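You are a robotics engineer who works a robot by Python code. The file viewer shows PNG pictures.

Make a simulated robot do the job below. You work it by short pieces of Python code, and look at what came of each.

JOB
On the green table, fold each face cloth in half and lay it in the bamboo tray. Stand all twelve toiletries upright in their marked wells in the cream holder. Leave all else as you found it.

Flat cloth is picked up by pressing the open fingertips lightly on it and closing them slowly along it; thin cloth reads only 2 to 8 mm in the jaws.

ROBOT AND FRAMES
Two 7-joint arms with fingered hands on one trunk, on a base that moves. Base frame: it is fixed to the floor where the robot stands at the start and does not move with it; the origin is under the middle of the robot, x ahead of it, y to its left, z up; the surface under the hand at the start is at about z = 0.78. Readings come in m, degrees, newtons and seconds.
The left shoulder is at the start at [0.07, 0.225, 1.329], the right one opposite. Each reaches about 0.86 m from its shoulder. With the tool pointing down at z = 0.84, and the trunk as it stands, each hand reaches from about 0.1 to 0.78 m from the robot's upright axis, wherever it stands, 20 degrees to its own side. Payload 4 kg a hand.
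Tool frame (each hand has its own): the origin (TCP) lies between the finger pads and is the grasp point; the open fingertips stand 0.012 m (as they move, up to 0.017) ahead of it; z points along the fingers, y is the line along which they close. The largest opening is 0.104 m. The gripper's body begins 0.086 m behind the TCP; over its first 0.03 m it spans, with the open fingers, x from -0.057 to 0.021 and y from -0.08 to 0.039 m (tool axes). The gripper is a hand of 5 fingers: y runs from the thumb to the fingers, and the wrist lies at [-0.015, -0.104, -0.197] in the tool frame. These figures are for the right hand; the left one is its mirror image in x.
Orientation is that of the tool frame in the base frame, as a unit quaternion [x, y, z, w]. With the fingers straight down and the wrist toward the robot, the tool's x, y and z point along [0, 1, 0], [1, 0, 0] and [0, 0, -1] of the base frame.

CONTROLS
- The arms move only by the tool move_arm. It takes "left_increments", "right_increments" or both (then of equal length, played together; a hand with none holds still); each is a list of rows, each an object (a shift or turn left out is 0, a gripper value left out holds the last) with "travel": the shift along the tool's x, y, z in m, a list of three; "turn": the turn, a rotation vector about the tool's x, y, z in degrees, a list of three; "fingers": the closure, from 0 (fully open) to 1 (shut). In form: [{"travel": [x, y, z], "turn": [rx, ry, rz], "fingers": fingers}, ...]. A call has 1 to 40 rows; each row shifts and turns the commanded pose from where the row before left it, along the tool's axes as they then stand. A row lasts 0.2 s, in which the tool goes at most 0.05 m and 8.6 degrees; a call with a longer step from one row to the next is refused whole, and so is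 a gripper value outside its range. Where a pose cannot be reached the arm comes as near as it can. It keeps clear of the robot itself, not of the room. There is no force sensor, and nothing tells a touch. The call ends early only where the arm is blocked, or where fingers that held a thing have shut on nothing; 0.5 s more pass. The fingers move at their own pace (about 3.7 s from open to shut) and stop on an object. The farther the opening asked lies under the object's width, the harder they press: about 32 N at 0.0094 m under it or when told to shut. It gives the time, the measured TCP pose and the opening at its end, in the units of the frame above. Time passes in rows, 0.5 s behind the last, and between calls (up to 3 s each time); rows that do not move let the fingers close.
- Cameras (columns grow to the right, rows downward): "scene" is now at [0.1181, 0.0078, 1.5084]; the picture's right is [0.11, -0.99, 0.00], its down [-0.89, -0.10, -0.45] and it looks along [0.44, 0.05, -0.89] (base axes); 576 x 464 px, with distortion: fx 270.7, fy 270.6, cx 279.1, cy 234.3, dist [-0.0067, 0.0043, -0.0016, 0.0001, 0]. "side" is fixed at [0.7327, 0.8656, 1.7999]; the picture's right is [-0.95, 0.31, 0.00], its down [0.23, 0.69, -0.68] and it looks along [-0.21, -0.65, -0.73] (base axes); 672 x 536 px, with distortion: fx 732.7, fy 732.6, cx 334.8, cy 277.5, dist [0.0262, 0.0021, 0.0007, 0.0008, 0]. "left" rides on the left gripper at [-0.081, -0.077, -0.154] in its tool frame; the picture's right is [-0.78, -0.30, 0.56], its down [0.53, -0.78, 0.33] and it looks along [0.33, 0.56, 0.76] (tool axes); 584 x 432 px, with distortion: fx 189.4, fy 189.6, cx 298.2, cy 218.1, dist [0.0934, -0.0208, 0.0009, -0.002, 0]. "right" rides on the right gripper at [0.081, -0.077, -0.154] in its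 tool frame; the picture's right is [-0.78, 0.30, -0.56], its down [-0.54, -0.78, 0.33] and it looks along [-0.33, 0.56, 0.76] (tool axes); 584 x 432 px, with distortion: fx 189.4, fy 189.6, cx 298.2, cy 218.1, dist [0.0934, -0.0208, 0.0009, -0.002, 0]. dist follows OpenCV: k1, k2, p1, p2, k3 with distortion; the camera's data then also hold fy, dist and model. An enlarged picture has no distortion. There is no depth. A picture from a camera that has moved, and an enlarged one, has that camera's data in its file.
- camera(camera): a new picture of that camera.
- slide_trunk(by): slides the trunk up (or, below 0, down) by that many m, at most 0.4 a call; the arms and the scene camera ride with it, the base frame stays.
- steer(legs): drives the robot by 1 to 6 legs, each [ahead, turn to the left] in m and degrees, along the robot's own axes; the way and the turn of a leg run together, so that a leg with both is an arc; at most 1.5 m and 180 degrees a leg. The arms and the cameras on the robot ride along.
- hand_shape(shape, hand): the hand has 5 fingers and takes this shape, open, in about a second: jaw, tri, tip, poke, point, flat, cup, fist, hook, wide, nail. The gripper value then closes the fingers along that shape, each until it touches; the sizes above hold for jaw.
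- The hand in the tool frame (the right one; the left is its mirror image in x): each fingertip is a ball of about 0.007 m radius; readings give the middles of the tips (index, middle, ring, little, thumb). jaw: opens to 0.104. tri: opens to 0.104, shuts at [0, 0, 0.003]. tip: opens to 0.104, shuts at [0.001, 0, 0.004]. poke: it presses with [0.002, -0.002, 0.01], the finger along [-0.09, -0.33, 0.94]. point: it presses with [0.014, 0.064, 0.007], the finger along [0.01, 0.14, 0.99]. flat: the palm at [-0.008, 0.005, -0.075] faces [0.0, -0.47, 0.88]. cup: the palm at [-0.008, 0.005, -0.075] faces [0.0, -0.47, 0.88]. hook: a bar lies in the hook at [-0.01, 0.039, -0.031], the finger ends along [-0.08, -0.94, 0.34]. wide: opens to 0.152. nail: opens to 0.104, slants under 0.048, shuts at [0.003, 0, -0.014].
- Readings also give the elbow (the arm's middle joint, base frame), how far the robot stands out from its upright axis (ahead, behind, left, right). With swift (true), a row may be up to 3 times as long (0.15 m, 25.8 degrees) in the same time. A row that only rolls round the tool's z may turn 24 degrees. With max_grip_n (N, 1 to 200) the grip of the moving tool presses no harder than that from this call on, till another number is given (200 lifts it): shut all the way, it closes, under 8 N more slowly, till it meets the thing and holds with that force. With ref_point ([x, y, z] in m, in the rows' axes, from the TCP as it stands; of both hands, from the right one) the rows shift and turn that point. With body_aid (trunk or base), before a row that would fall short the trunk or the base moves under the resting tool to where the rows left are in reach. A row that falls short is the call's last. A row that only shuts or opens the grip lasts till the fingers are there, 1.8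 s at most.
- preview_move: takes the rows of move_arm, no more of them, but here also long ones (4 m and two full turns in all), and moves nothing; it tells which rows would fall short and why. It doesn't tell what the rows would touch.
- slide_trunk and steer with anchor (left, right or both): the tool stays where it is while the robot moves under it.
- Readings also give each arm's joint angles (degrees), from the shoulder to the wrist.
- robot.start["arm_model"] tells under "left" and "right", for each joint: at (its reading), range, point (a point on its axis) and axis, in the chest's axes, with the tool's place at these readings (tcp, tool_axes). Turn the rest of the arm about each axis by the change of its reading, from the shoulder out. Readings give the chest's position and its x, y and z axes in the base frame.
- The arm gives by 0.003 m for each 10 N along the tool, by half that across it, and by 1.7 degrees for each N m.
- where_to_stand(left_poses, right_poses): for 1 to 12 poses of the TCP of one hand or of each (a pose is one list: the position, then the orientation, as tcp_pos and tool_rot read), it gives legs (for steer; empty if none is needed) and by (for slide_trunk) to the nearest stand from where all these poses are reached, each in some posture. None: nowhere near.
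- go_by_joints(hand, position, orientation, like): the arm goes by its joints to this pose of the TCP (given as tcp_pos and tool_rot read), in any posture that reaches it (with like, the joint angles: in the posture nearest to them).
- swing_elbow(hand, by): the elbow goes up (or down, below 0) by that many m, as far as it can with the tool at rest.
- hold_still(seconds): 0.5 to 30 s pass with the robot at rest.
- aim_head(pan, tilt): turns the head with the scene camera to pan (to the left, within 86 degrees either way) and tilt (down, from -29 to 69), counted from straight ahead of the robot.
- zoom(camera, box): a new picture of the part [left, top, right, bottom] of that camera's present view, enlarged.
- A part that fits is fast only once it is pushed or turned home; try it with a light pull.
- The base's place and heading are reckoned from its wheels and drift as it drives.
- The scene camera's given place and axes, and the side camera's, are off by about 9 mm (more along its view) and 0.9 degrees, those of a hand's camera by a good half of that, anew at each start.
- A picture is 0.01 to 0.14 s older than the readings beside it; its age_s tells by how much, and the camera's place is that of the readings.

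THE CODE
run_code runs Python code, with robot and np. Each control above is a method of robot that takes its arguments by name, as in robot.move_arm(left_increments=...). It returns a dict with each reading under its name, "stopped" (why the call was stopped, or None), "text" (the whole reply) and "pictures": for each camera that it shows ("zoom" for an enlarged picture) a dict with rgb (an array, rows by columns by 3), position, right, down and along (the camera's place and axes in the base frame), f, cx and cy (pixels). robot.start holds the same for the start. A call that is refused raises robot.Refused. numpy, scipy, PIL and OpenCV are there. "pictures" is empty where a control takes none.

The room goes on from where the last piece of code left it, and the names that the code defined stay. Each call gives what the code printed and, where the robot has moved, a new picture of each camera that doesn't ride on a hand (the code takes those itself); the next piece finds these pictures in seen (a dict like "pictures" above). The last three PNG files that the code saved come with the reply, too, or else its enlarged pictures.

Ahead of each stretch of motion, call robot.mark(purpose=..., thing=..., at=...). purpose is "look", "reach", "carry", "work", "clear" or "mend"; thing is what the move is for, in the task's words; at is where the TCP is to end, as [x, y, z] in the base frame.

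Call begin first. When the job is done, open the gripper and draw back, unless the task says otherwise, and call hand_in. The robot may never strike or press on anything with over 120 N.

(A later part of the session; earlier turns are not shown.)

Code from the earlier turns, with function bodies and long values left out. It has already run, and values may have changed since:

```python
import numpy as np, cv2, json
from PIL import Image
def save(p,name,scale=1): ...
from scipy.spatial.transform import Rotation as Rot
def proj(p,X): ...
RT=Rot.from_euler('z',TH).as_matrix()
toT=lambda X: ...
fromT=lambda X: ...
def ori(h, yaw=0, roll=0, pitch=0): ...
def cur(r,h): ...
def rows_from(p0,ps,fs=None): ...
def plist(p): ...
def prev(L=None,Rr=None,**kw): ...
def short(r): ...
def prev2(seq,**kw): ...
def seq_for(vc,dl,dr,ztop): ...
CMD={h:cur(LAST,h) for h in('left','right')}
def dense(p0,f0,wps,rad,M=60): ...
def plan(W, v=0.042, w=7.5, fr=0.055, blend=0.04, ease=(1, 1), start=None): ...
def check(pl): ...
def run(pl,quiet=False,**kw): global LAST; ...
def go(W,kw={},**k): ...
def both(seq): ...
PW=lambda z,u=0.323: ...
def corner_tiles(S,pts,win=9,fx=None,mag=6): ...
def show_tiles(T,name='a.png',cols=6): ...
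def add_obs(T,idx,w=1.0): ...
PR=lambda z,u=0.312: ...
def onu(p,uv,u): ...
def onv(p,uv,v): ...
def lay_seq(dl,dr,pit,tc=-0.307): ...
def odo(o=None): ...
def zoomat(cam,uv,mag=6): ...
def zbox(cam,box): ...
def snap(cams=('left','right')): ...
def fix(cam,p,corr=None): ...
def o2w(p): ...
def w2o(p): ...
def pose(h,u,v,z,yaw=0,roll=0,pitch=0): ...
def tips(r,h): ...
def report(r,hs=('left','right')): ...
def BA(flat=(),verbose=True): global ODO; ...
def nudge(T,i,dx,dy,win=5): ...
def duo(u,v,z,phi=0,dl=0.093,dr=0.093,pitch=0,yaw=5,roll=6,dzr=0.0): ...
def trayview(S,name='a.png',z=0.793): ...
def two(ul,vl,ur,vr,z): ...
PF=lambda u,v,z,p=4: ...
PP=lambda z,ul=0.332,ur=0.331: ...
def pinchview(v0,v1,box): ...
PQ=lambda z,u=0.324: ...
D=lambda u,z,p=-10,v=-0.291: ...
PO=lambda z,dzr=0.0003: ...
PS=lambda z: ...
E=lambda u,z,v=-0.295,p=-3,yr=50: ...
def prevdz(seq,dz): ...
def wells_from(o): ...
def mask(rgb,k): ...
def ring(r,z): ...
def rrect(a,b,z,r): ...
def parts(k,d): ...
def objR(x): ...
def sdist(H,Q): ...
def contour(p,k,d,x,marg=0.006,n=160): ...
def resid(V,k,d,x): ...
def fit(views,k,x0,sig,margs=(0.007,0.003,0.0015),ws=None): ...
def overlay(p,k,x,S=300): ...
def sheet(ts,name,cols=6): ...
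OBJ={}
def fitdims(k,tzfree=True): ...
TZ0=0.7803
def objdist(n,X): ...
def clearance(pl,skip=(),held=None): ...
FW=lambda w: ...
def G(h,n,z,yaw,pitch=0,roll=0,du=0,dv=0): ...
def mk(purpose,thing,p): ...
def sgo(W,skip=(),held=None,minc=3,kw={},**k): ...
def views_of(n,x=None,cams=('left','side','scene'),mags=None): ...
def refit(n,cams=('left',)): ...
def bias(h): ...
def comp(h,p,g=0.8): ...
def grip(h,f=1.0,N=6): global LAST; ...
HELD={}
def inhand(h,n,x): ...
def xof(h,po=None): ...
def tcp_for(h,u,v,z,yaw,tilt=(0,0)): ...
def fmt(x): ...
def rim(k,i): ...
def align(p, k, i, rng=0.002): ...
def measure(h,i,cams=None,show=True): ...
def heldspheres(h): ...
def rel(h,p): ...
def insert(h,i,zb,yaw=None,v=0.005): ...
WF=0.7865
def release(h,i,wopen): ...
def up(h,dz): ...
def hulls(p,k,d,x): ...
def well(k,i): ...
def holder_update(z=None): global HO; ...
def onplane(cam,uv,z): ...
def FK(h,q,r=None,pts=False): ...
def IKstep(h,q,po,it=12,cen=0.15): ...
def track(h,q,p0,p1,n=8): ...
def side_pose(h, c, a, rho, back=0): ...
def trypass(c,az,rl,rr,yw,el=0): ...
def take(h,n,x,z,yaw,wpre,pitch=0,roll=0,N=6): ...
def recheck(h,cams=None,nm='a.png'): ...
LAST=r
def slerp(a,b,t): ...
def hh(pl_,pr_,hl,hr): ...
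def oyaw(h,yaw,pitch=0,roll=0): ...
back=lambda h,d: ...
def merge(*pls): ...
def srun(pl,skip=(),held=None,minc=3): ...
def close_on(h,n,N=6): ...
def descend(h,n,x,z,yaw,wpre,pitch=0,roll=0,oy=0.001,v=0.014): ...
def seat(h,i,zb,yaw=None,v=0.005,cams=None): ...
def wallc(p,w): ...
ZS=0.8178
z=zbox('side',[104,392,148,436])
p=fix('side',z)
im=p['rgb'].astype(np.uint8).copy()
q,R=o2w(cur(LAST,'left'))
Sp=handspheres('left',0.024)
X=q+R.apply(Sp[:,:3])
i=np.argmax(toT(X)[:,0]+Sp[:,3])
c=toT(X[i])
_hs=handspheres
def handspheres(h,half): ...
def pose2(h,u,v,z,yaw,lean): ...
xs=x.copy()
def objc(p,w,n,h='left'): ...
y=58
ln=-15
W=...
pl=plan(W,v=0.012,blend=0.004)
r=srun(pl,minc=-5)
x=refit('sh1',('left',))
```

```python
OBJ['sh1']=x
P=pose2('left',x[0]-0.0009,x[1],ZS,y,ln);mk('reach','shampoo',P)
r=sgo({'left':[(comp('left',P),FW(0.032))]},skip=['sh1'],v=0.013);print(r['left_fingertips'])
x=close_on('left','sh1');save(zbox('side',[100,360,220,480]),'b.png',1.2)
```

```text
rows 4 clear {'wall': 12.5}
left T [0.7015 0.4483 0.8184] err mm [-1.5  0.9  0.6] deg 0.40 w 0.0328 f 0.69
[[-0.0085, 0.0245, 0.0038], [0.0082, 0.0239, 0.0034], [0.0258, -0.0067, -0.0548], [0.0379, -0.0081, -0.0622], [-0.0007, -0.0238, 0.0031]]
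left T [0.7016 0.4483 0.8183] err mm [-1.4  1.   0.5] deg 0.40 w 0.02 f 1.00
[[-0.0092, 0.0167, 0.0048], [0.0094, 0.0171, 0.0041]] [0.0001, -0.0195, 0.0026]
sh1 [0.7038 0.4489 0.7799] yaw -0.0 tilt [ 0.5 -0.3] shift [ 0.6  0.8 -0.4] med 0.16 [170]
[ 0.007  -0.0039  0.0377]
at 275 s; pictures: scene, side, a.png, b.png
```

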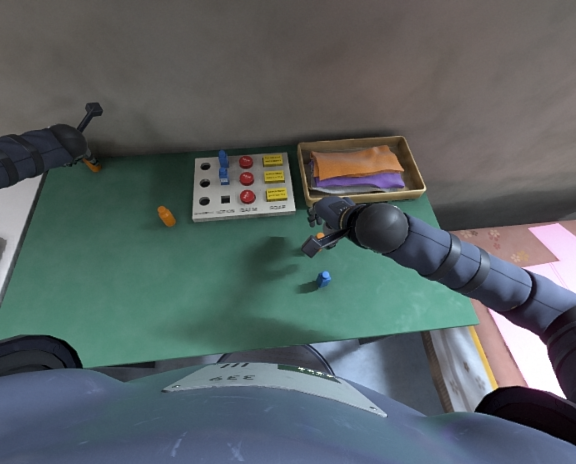

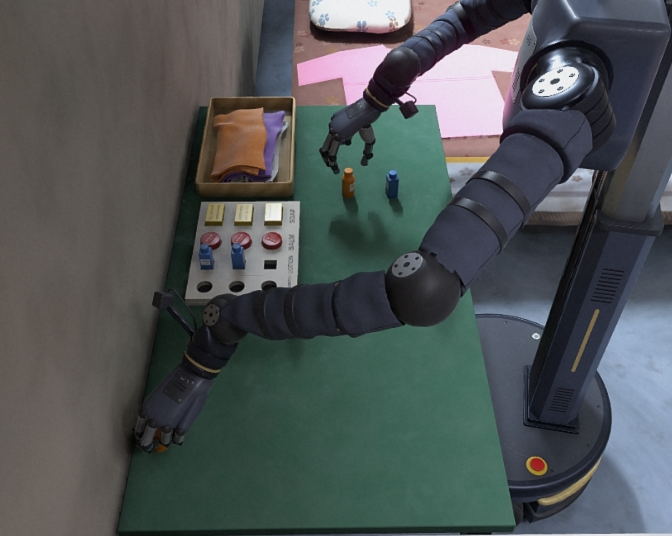

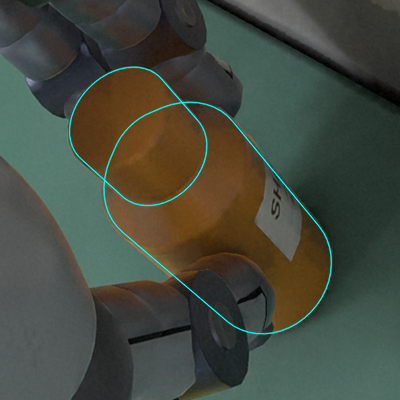

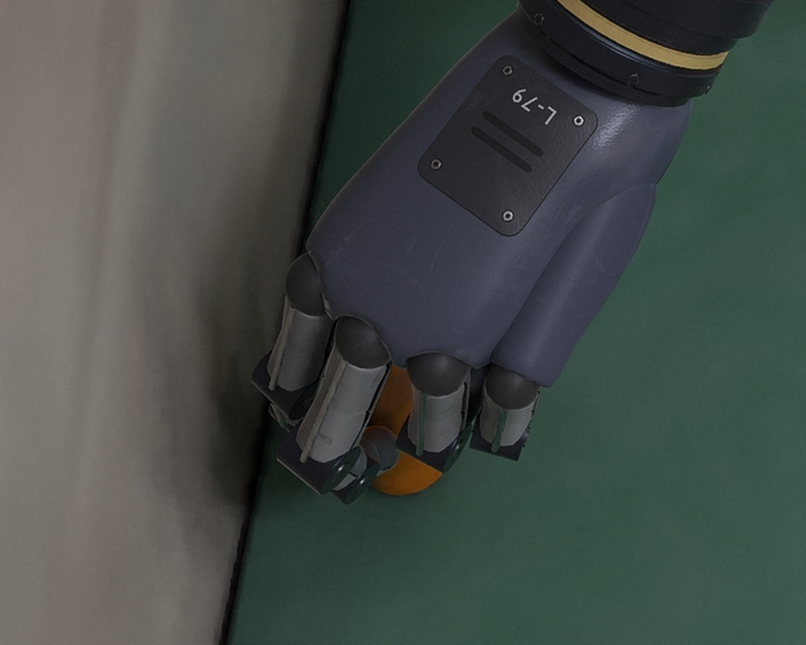

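```python
w=well('sh',2);yb=x[3]-np.radians(50)
print(clearance(plan({'left':[(tcp_for('left',*w,0.788,yb),FW(0.034))]},start={'left':(tcp_for('left',*w,0.83,yb),1.0)}) | {},['sh1']) if False else '')
Pf=tcp_for('left',*w,0.788,yb);print([(n,objc(Pf,0.034,n)) for n in('lo1','lo2')],wallc(Pf,0.034))
mk('carry','shampoo',Pf)
W={'left':[(tcp_for('left',x[0]-0.014,x[1]-0.006,0.824,x[3]),None),(tcp_for('left',w[0],w[1]+0.014,0.828,yb),None),(tcp_for('left',*w,0.8055,yb),None)]}
sgo(W,skip=['sh1'],held=heldspheres('left'),v=[0.016,0.04,0.012],blend=[0.025,0.015]); x=measure('left',2);print(HELD['left'][1])
```

```text
[('lo1', np.float64(44.5)), ('lo2', np.float64(36.8))] 32.1
rows 13 clear {'wall': 14.8}
left T [0.6672 0.1309 0.8446] err mm [-0.   0.5  0.6] deg 0.42 w 0.02 f 1.00
   left holder shift [-0.5 -0.6] 24 0.06
   side holder shift [-0.1  0. ] 91 0.07
   scene holder shift [-0.2 -0.6] 96 0.07
sh1 [0.6694 0.1305 0.8058] yaw -49.6 tilt [-0.5 -0.8] vs expected [ 0.7  0.9 -0.3] off well [0.6 1.5] med 0.19 [169, 127, 163]
[ 0.0078451  -0.00307006  0.0379335 ]
at 278 s; pictures: scene, side, a.png
```

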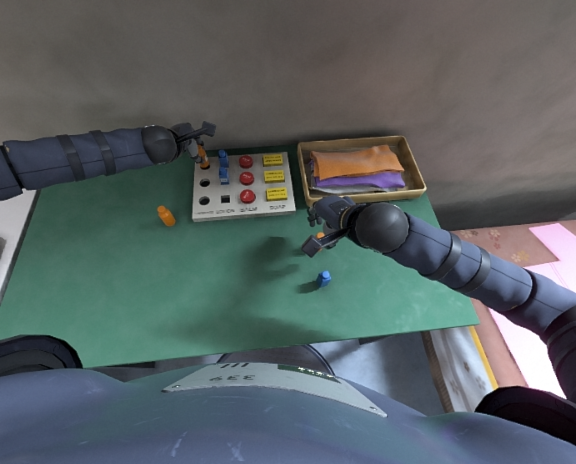

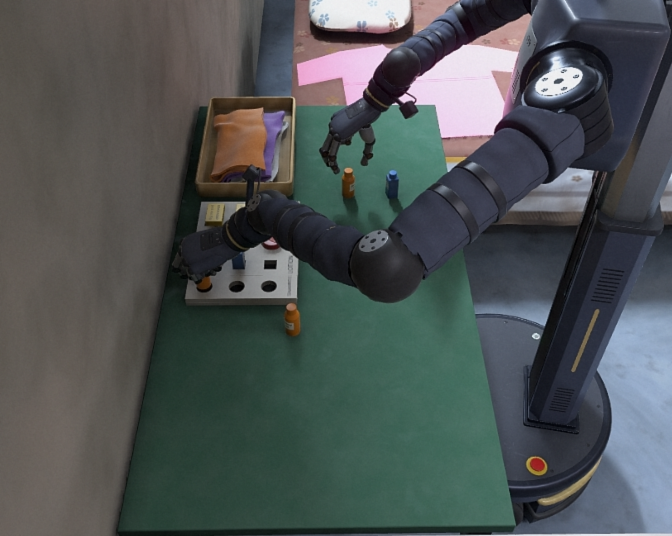

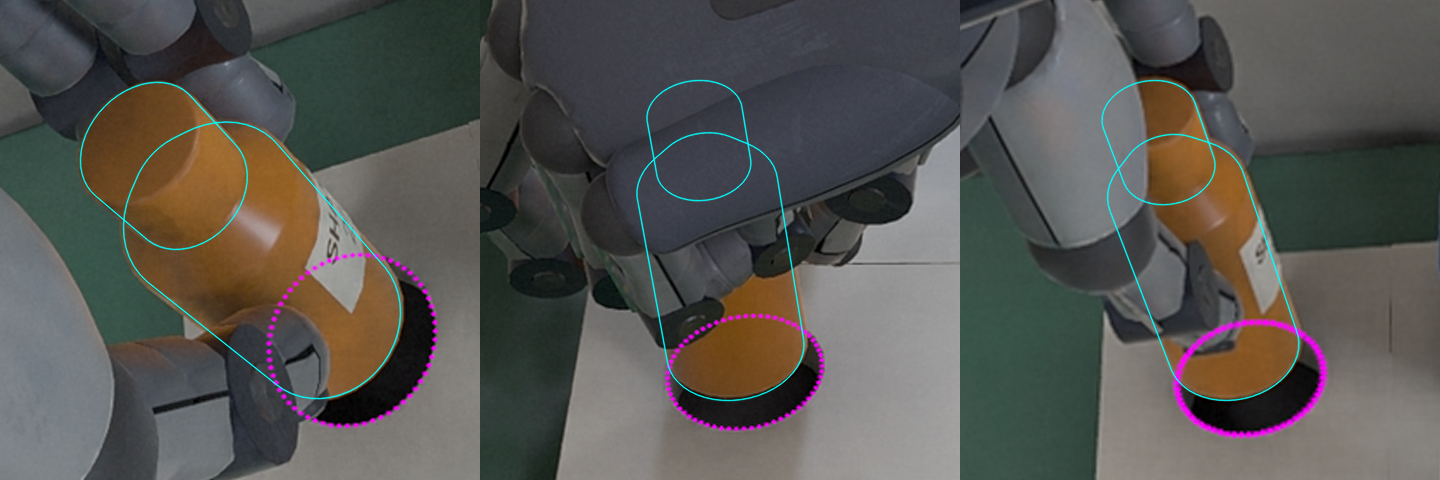

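```python
seat('left',2,0.7878,cams=('left','side','scene'))
```

```text
left T [0.6672 0.1288 0.8272] err mm [0.1 0.3 1.2] deg 0.29 w 0.0192 f 1.00
   left holder shift [0. 0.] 6 9
   side holder shift [ 0. -0.] 81 0.08
   scene holder shift [-0.2 -0.5] 69 0.09
sh1 [0.6683 0.1288 0.7882] yaw -50.1 tilt [ 0.7 -0.2] vs expected [-0.7  0.1 -0.2] off well [-0.4 -0.2] med 0.30 [167, 88, 134]
give 0.6 mm in
at 280 s; pictures: scene, side, a.png, b.png
```

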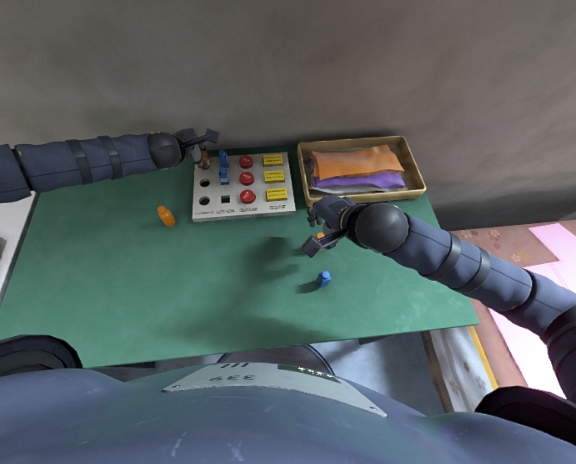

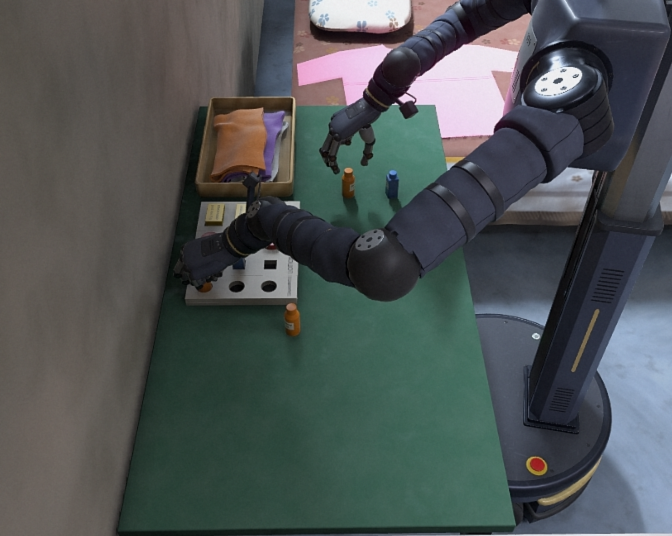

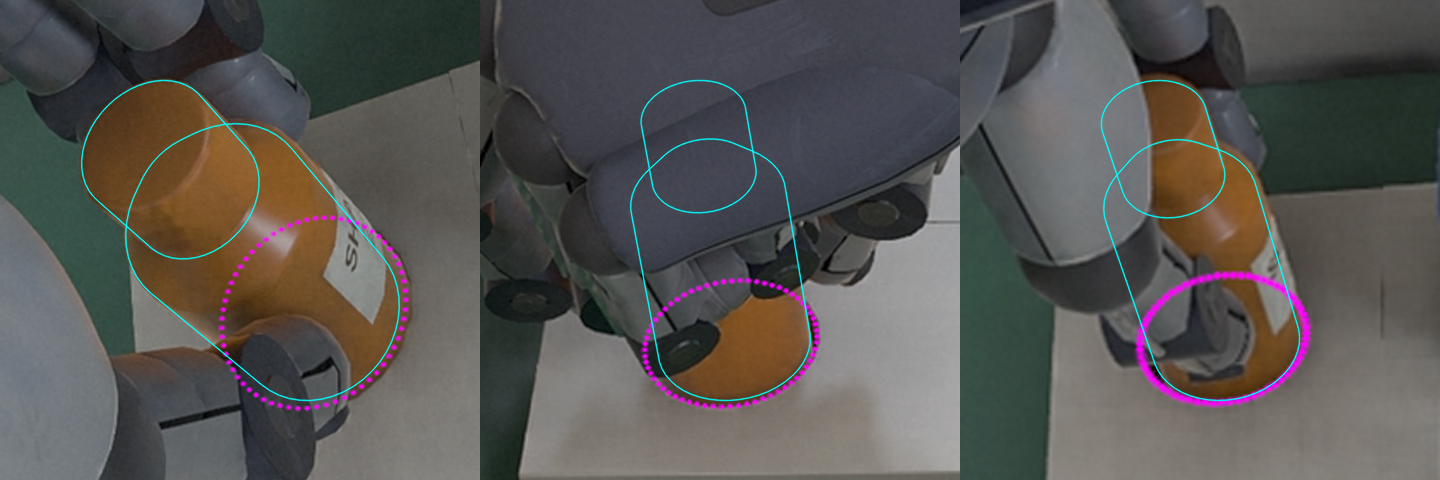

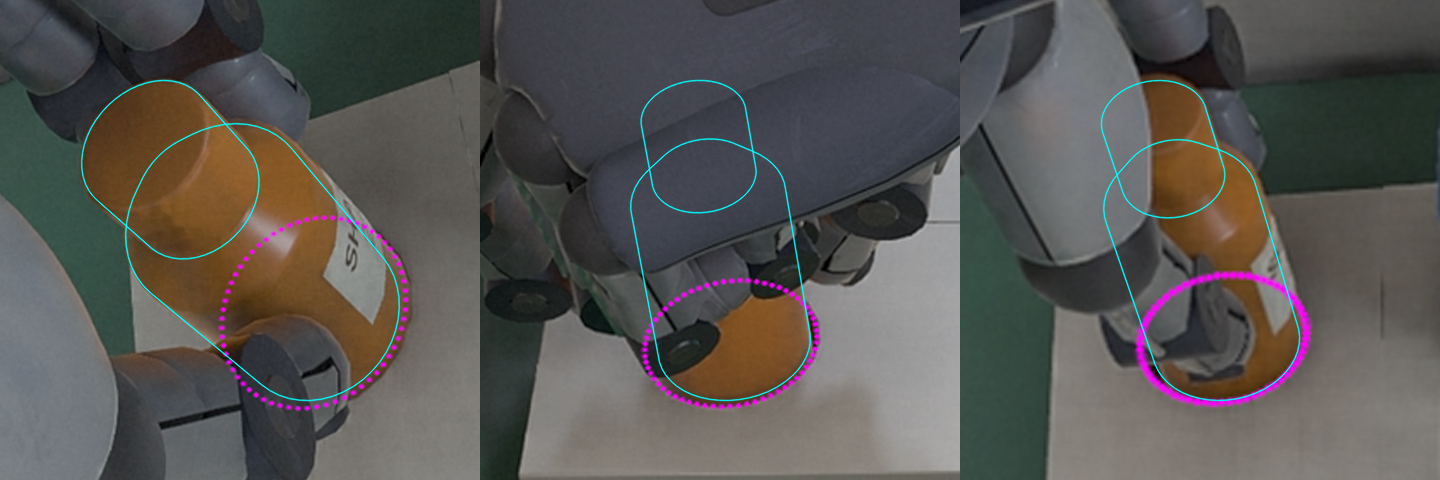

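```python
def allc(h,p,w,skip):
    Sp=handspheres(h,0.007+0.052*(1-FW(w)));q,R=o2w(p);X=toT(q+R.apply(Sp[:,:3]))
    d={n:(objdist(n,X)-Sp[:,3]).min() for n in OBJ if n not in skip};n=min(d,key=d.get);return '%s %.0f'%(n,d[n]*1000)
O0=dict(OBJ);OBJ['sh1']=np.r_[well('sh',2),WF,0,0,0]
for pt in(0,-8):
    print('sh mid',pt,[(yw,allc('left',pose('left',*well('sh',1),0.8265,yw,0,pt),0.032,['sh2'])) for yw in(-40,-25,-10,0,15,25,35,45)])
OBJ['sh2']=np.r_[well('sh',1),WF,0,0,0]
for pt in(0,-8):
    print('sh near R',pt,[(yw,allc('right',pose('right',*well('sh',0),0.8265,yw,0,pt),0.032,['sh3'])) for yw in(-10,0,15,25,35,45,60)])
OBJ['sh3']=np.r_[well('sh',0),WF,0,0,0]
for pt in(0,-5,-8):
    print('lo near R',pt,[(yw,allc('right',pose('right',*well('lo',0),0.829,yw,0,pt),0.03,['lo3'])) for yw in(0,90)])
OBJ.update(O0)
for yw in(15,35,45,60):
    print(yw,short(robot.preview_move(right_increments=rows_from(CMD['right'],[pose('right',0.45,0,0.91,yw),pose('right',*well('sh',0),0.87,yw),pose('right',*well('sh',0),0.8265,yw)])))[:120])
for pt in(0,-5,-8):
    print(pt,short(robot.preview_move(right_increments=rows_from(CMD['right'],[pose('right',0.45,0,0.91,0,0,pt),pose('right',*well('lo',0),0.89,0,0,pt),pose('right',*well('lo',0),0.829,0,0,pt)])))[:120])
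print(short(robot.preview_move(left_increments=rows_from(CMD['left'],[up('left',0.06),pose('left',*well('sh',1),0.88,35),pose('left',*well('sh',1),0.8265,35)])))[:120])
```

```text
sh mid 0 [(-40, 'sh1 3'), (-25, 'sh1 1'), (-10, 'sh1 0'), (0, 'sh1 4'), (15, 'sh1 4'), (25, 'sh1 5'), (35, 'sh1 8'), (45, 'sh1 13')]
sh mid -8 [(-40, 'sh1 9'), (-25, 'sh1 6'), (-10, 'sh1 6'), (0, 'sh1 9'), (15, 'sh1 10'), (25, 'sh1 10'), (35, 'sh1 12'), (45, 'lo2 15')]
sh near R 0 [(-10, 'sh2 5'), (0, 'sh2 5'), (15, 'sh2 -1'), (25, 'sh2 1'), (35, 'sh2 3'), (45, 'sh2 3'), (60, 'sh2 4')]
sh near R -8 [(-10, 'sh2 10'), (0, 'sh2 9'), (15, 'sh2 5'), (25, 'sh2 6'), (35, 'sh2 9'), (45, 'sh2 9'), (60, 'sh2 8')]
lo near R 0 [(0, 'lo2 8'), (90, 'sh3 3')]
lo near R -5 [(0, 'lo2 12'), (90, 'sh3 6')]
lo near R -8 [(0, 'lo2 14'), (90, 'sh3 8')]
15 right hand would fall short: row 2 (row 2: the arm would meet the other arm; short by 0.037 m and 0.0 degrees; another p
35 right hand would fall short: row 2, 3 (row 2: the arm would meet the other arm; short by 0.041 m and 0.0 degrees; anothe
45 right hand would fall short: row 2 (row 2: the arm would meet the other arm; short by 0.042 m and 0.0 degrees; another p
60 right hand would fall short: row 2 (row 2: the arm would meet the other arm; short by 0.042 m and 0.0 degrees; another p
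0 every row is in reach
-5 every row is in reach
-8 every row is in reach
every row is in reach
at 280 s; pictures: scene, side
```

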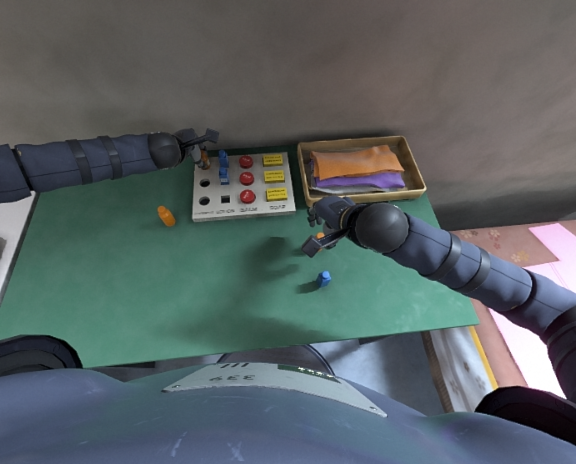

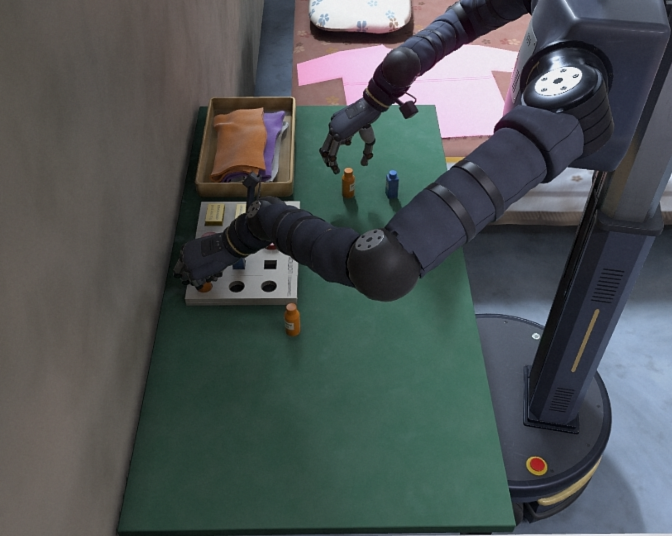

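```python
n=release('left',2,0.034)
y=20;pt=-8;ZS=0.8185
mk('reach','shampoo',G('left','sh2',ZS,y,pt))
W={'left':[(up('left',0.056),FW(0.038)),(G('left','sh2',0.885,y,pt,du=0.015,dv=-0.008),FW(0.042)),(G('left','sh2',0.86,y,pt),FW(0.042))]}
sgo(W,skip=[n],v=[0.018,0.044,0.02],blend=[0.018,0.02]); x=refit('sh2',('left',)); holder_update()
save(zbox('side',[175,180,315,310]),'c.png',1.2)
```

```text
left T [0.6673 0.1289 0.8268] err mm [0.2 0.3 0.8] deg 0.27 w 0.0316 f 0.67
[[-0.0092, 0.0236, 0.0035], [0.009, 0.0235, 0.0041]] [0.0, -0.0255, 0.0026]
rows 9 clear {'sh2': 11.1}
left T [0.5016 0.2196 0.8602] err mm [-0.2 -0.7  0.2] deg 0.29 w 0.0388 f 0.60
sh2 shift mm [ 0.1 -0.2] yaw 0.0 med 0.13 [213]
holder [-0.7  0.6] deg -0.10 4
at 284 s; pictures: scene, side, a.png, c.png
```

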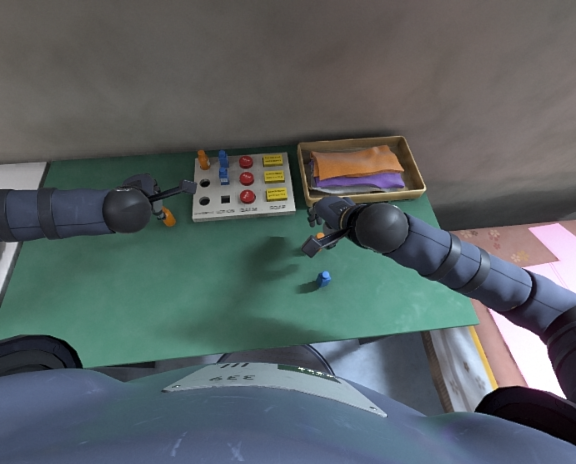

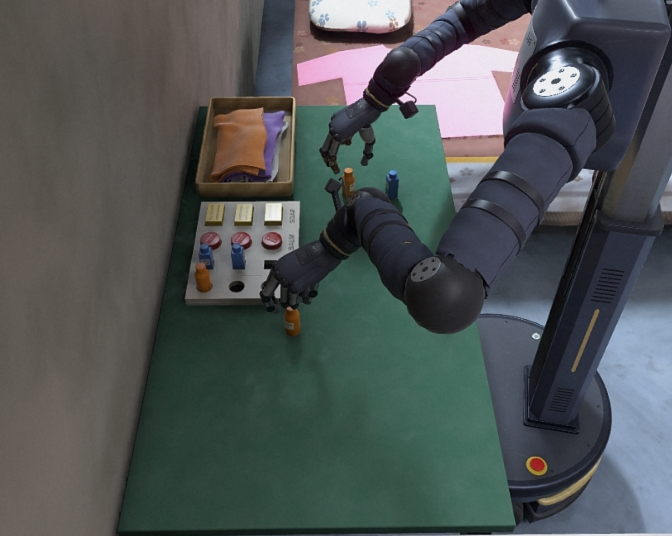

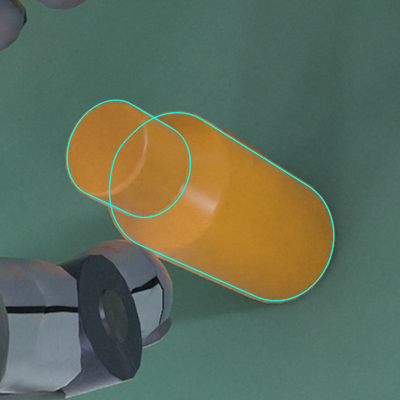

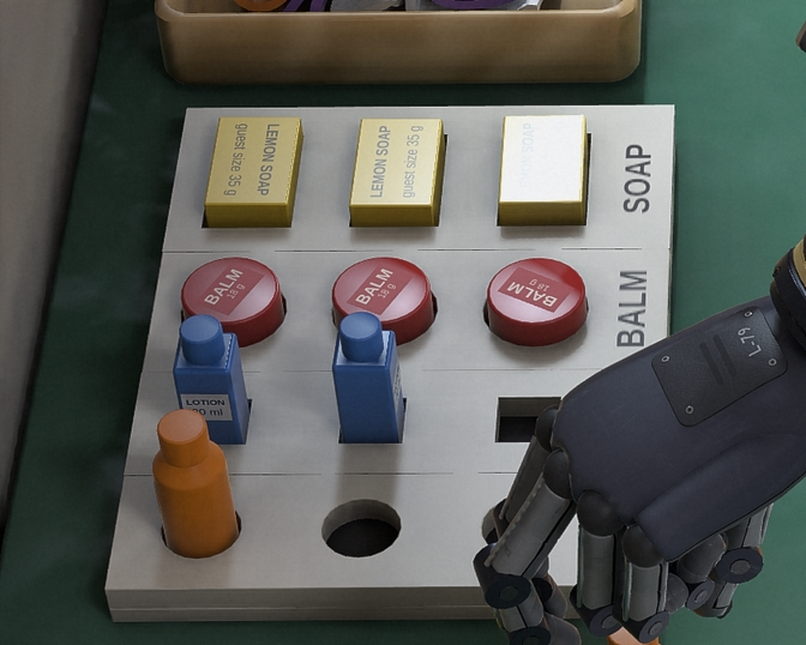

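```python
descend('left','sh2',x,ZS,y,0.033,pitch=pt,oy=-0.0002)
x=close_on('left','sh2');Image.open('a.png').save('b.png')
assert 0.016<LAST['left_gripper_width']<0.025 and np.hypot(x[4],x[5])<0.08
w=well('sh',1);yb=x[3]
mk('carry','shampoo',tcp_for('left',*w,0.7878,yb))
W={'left':[(tcp_for('left',x[0]+0.003,x[1]-0.002,0.825,yb),None),(tcp_for('left',w[0]-0.008,w[1]+0.007,0.826,yb),None),(tcp_for('left',*w,0.8055,yb),None)]}
sgo(W,skip=['sh2'],held=heldspheres('left'),v=[0.018,0.036,0.012],blend=[0.022,0.015]); x=measure('left',1);print(HELD['left'][1])
```

```text
rows 4 clear {}
left T [0.5012 0.2205 0.8188] err mm [-0.6 -0.2  0.5] deg 0.20 w 0.0308 f 0.68
left T [0.5018 0.2206 0.8185] err mm [-0.  -0.   0.2] deg 0.20 w 0.0196 f 1.00
[[-0.0095, 0.0182, 0.0049], [0.0091, 0.0173, 0.0032]] [0.0008, -0.0184, 0.0032]
sh2 [0.5031 0.2219 0.7805] yaw 0.0 tilt [1.4 0.8] shift [1.3 1.7 0.2] med 0.11 [179]
[ 0.0008 -0.0037  0.0379]
rows 9 clear {}
left T [0.607 0.129 0.844] err mm [0.  0.5 0.5] deg 0.42 w 0.0188 f 1.00
   left holder shift [-0.3 -0.7] 44 0.06
   side holder shift [-0.1  0.1] 135 0.07
   scene holder shift [-0.3 -0.4] 149 0.18
sh2 [0.6099 0.1304 0.8064] yaw 0.3 tilt [ 0.7 -1.5] vs expected [1.  0.8 0.4] off well [1.1 1.5] med 0.18 [289, 77, 78]
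[ 0.00120565 -0.00235376  0.03765767]
at 288 s; pictures: scene, side, b.png, a.png
```

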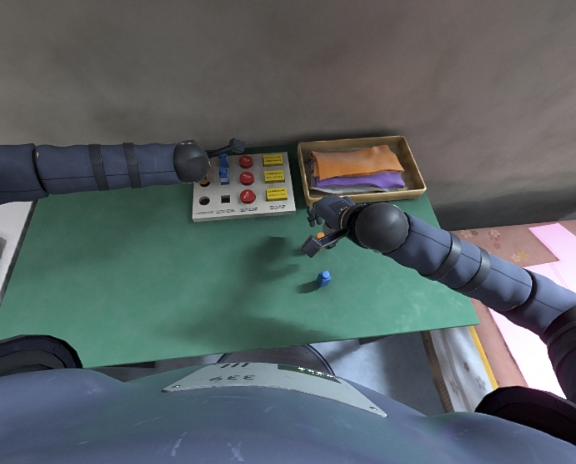

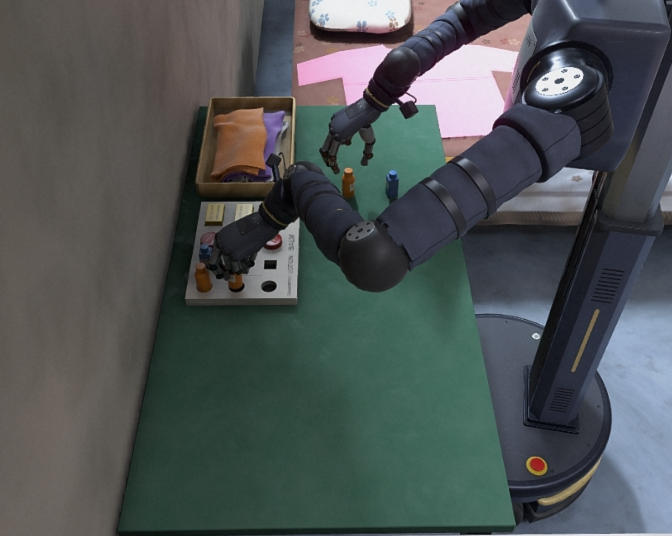

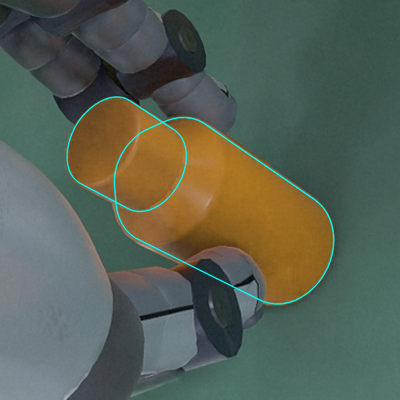

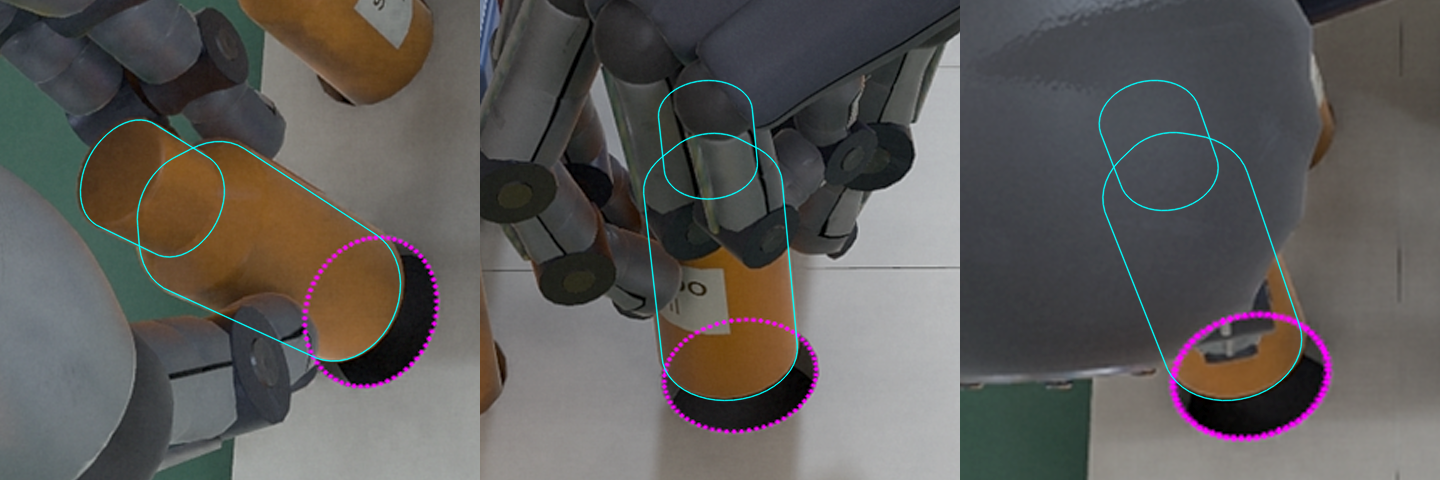

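```python
print(allc('left',tcp_for('left',*w,0.788,x[3]),0.031,['sh2']))
seat('left',1,0.788,cams=('left','side','scene'))
```

```text
sh1 11
left T [0.6074 0.1278 0.8262] err mm [0.5 0.3 1. ] deg 0.34 w 0.0208 f 1.00
   left holder shift [0. 0.] 2 9
   side holder shift [-0.   0.1] 126 0.08
   scene holder shift [-0.3 -0.2] 130 0.19
sh2 [0.6092 0.1294 0.7873] yaw 0.3 tilt [0.6 0.2] vs expected [-0.2  0.9 -1.2] off well [0.4 0.6] med 0.26 [305, 78, 72]
give 0.5 mm in
at 290 s; pictures: scene, side, a.png, b.png
```

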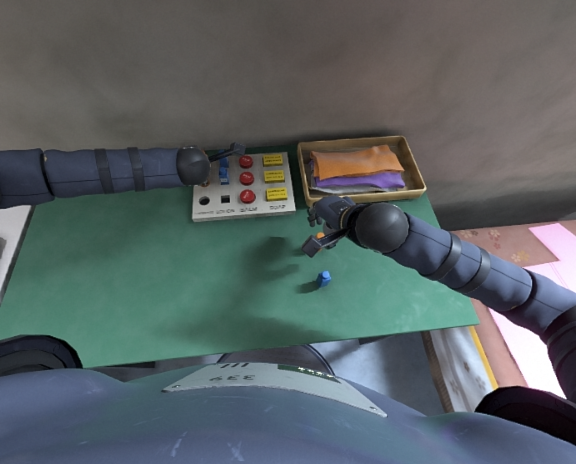

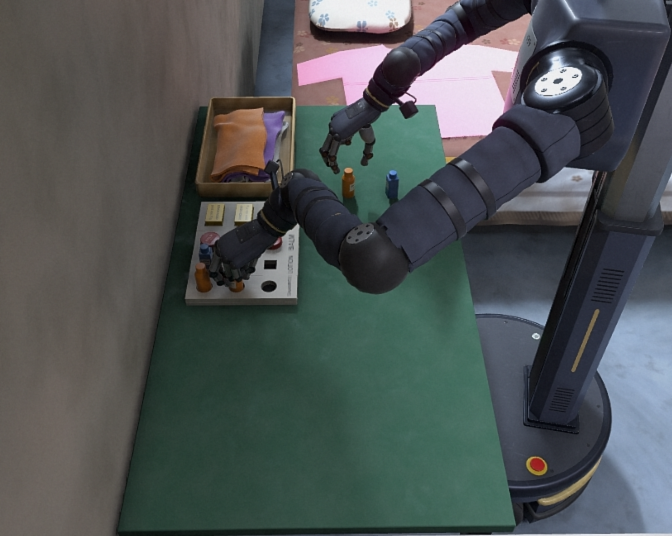

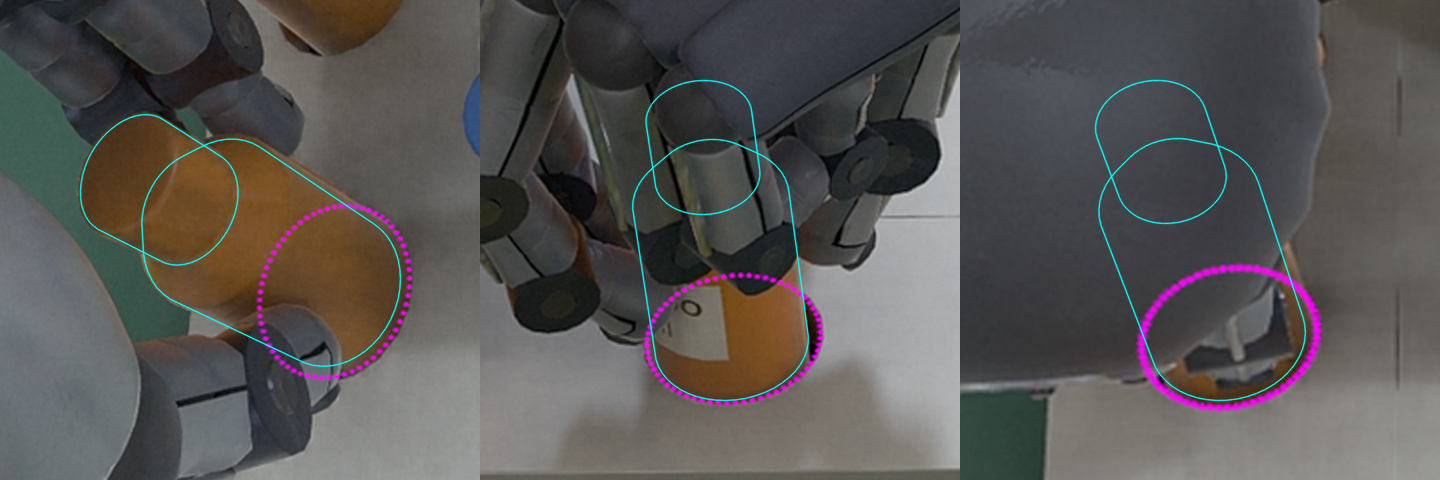

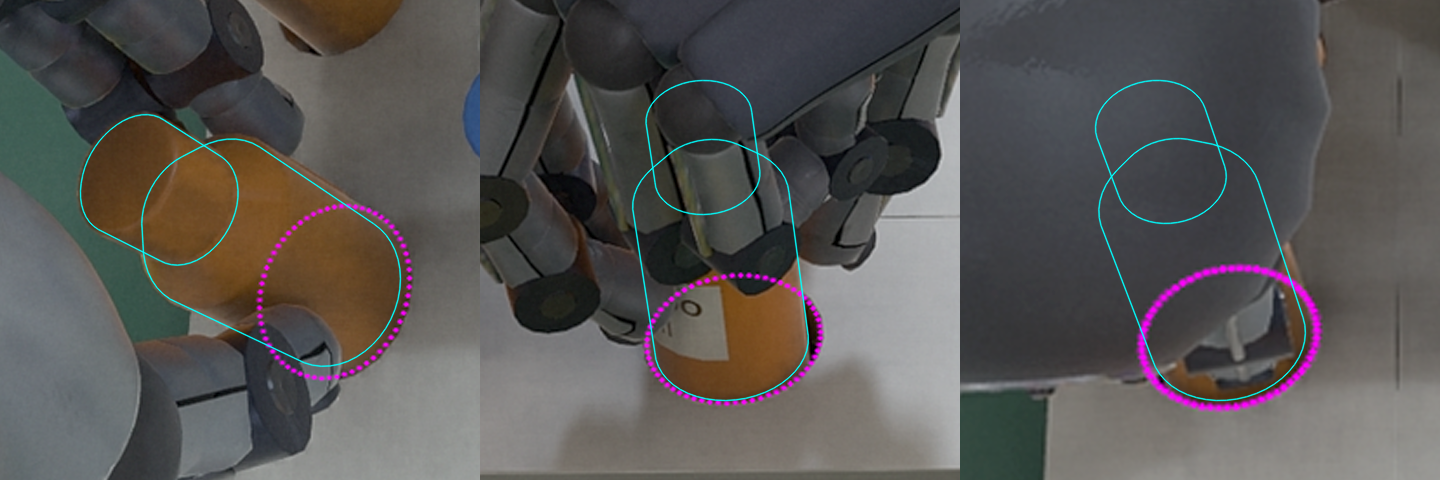

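```python
x=refit('sh3',('right','side'));OBJ['sh3']=x;Image.open('a.png').save('b.png')
n=release('left',1,0.033)
y=20;pt=-8
P=G('right','sh3',ZS,y,pt);mk('reach','shampoo',P)
pL=plan({'left':[(up('left',0.06),FW(0.036)),(pose('left',0.36,0.42,0.93,-5),0.0)]},v=[0.018,0.042],blend=[0.018])
pr=plan({'right':[(comp('right',G('right','sh3',0.848,y,pt)),FW(0.042)),(comp('right',P),FW(0.034))]},v=0.009,blend=0.005)
r=srun(merge(pL,pr),skip=[n,'sh3'])
x=close_on('right','sh3');holder_update()
save(zbox('side',[175,180,315,310]),'c.png',1.2)
for yw in(0,20,35):
    yb=x[3]+np.radians(yw-y);w=well('sh',0)
    print(yw,allc('right',tcp_for('right',*w,0.788,yb),0.032,['sh3']),short(robot.preview_move(right_increments=rows_from(CMD['right'],[up('right',0.06),tcp_for('right',*w,0.83,yb),tcp_for('right',*w,0.788,yb)])))[:120])
```

```text
sh3 shift mm [ 0.3 -0.2] yaw 0.0 med 0.47 [238, 274]
left T [0.6072 0.1276 0.826 ] err mm [0.4 0.2 0.8] deg 0.32 w 0.032 f 0.68
[[-0.0091, 0.0235, 0.0029], [0.0077, 0.0236, 0.0037]] [-0.0005, -0.0246, 0.0026]
rows 16 clear {'sh1': 10.9}
left T [0.3589 0.4198 0.9307] err mm [-1.  -0.2  0.7] deg 0.39 w 0.1024 f 0.00
right T [ 0.3933 -0.1536  0.8182] err mm [-1.8 -0.3 -1.1] deg 0.58 w 0.0344 f 0.67
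right T [ 0.3934 -0.1538  0.8181] err mm [-1.8 -0.5 -1.2] deg 0.58 w 0.0212 f 1.00
[[0.0095, 0.0163, 0.0042], [-0.0077, 0.0166, 0.0041]] [0.0002, -0.0196, 0.003]
sh3 [ 0.394  -0.1532  0.7803] yaw -0.0 tilt [ 0.5 -0.7] shift [ 0.1  0.4 -0. ] med 0.11 [236]
[ 0.0005 -0.0043  0.0376]
holder [-0.6  0.7] deg -0.06 3
0 sh2 8 every row is in reach
20 sh2 4 every row is in reach
35 sh2 8 every row is in reach
at 297 s; pictures: scene, side, b.png, a.png, c.png
```

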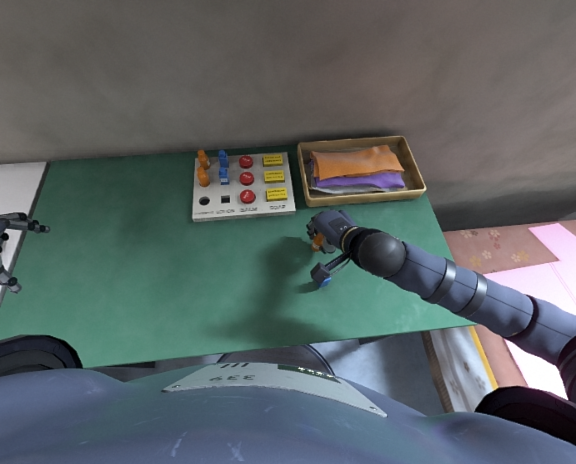

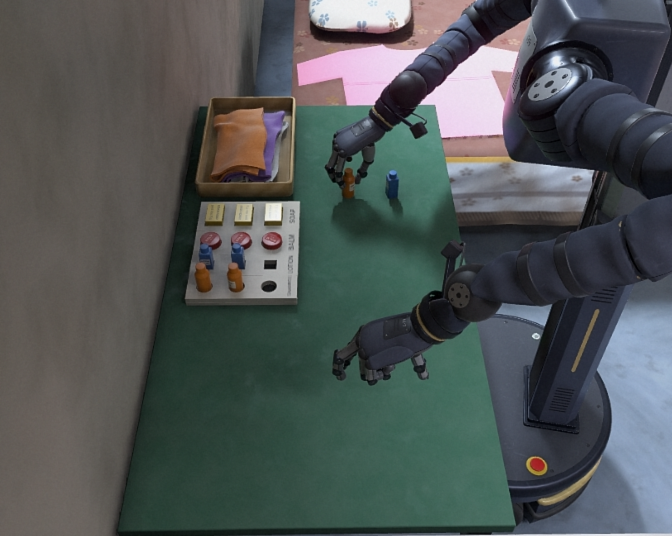

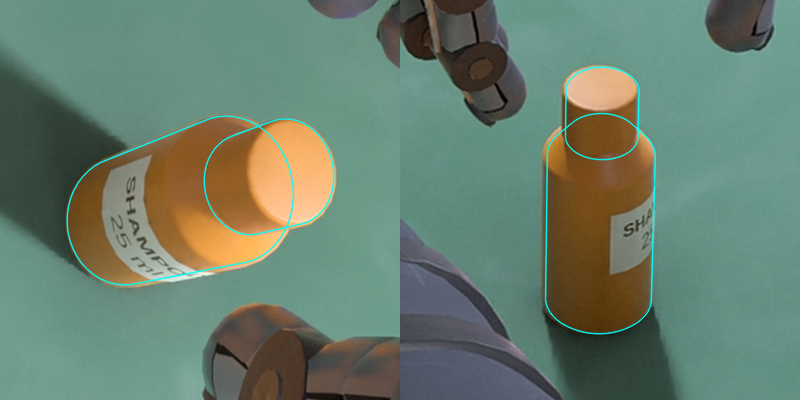

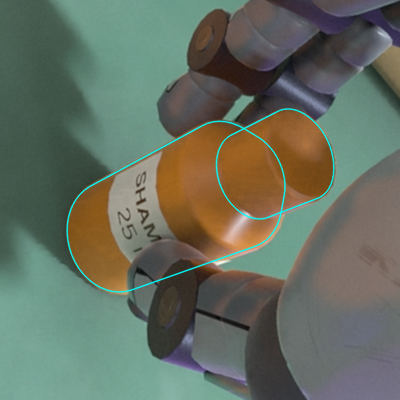

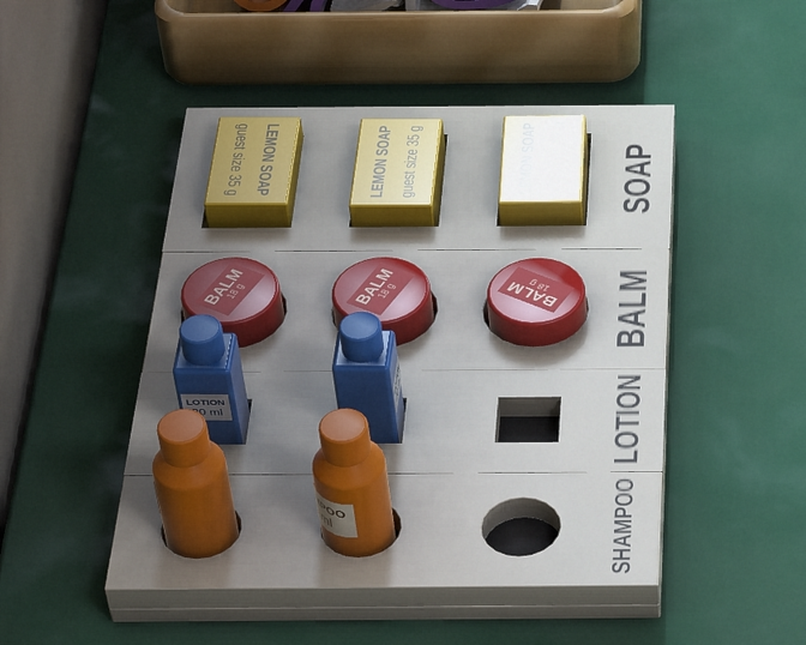

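```python
yb=x[3]+np.radians(38-y)
mk('carry','shampoo',tcp_for('right',*w,0.7878,yb))
W={'right':[(tcp_for('right',x[0]+0.004,x[1]+0.005,0.828,x[3]),None),(tcp_for('right',w[0]-0.006,w[1]-0.012,0.832,yb),None),(tcp_for('right',w[0]+0.0025,w[1]-0.0008,0.8078,yb),None)]}
sgo(W,skip=['sh3'],held=heldspheres('right'),v=[0.018,0.042,0.012],blend=[0.025,0.015]); x=measure('right',0);print(HELD['right'][1],LAST['right_joint angles'])
```

```text
rows 13 clear {}
right T [0.5487 0.1286 0.8429] err mm [-2.6  0.7 -2.7] deg 0.60 w 0.0204 f 1.00
   right holder shift [-0.9  0.1] 57 0.04
   side holder shift [ 0.  -0.1] 41 0.05
   scene holder shift [-0.1  0. ] 98 0.18
sh3 [0.5502 0.1283 0.8044] yaw 18.4 tilt [0.5 0.5] vs expected [ 1.5 -0.2 -0.6] off well [ 1.3 -0.5] med 0.24 [169, 212, 93]
[-0.00066104 -0.00328931  0.03833475] [55.9, -6.9, -82.0, 68.6, 32.3, -49.5, 31.9]
at 300 s; pictures: scene, side, a.png
```

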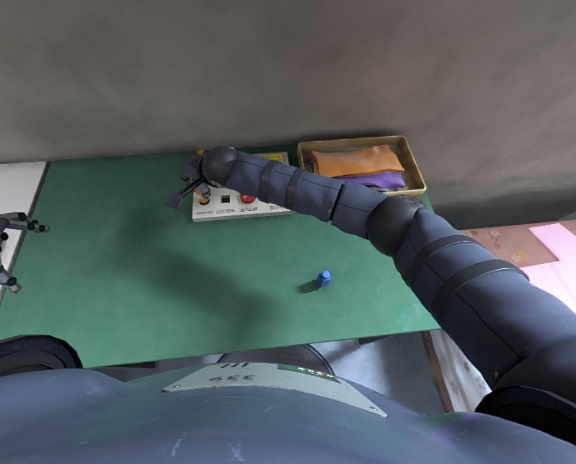

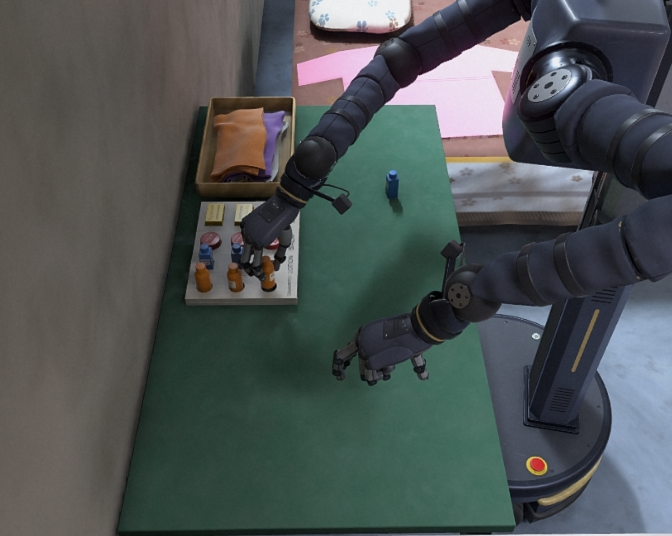

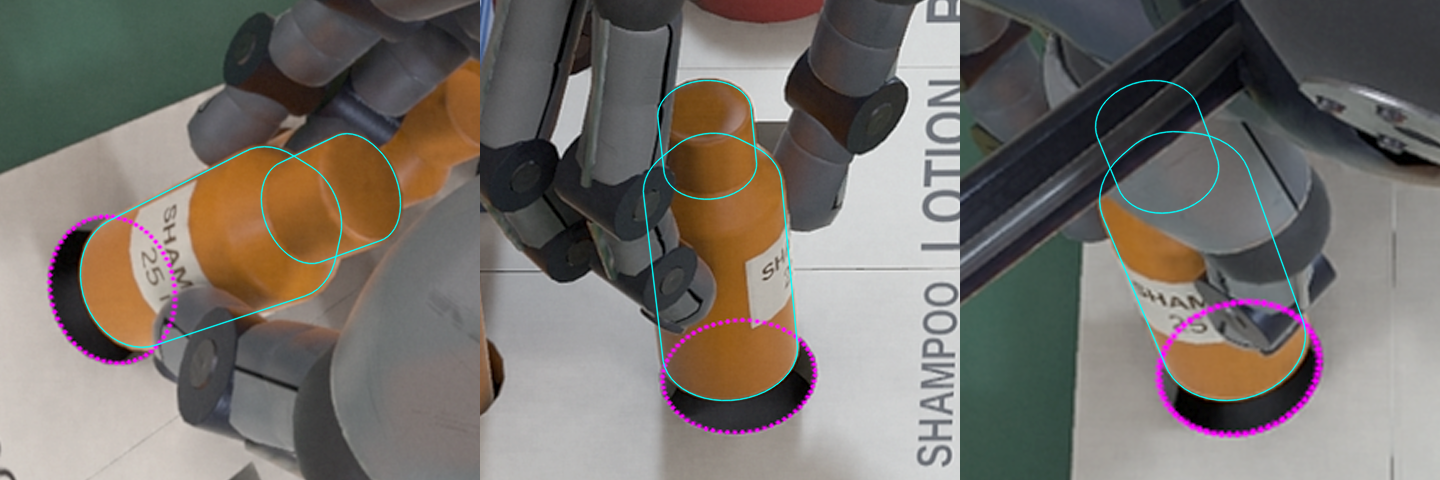

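```python
print(allc('right',tcp_for('right',*w,0.788,x[3]),0.031,['sh3']))
seat('right',0,0.788,cams=('right','side','scene'));print(LAST['right_fingertips'])
```

```text
sh2 10
right T [0.5463 0.1296 0.8264] err mm [-3.4  0.9 -2.8] deg 0.46 w 0.0204 f 1.00
   right holder shift [-1.4  0.2] 22 0.04
   side holder shift [ 0.5 -0.1] 30 0.08
   scene holder shift [0.  0.1] 66 0.12
sh3 [0.5482 0.1296 0.7887] yaw 18.4 tilt [ 0.7 -0.8] vs expected [0.2 0.3 0.7] off well [-0.7  0.8] med 0.20 [166, 226, 55]
give -0.0 mm in
[[0.0095, 0.0163, 0.0042], [-0.0094, 0.0176, 0.0041], [-0.0253, -0.0037, -0.0646], [-0.0366, -0.0065, -0.0698], [-0.0001, -0.0184, 0.0035]]
at 301 s; pictures: scene, side, a.png, b.png
```

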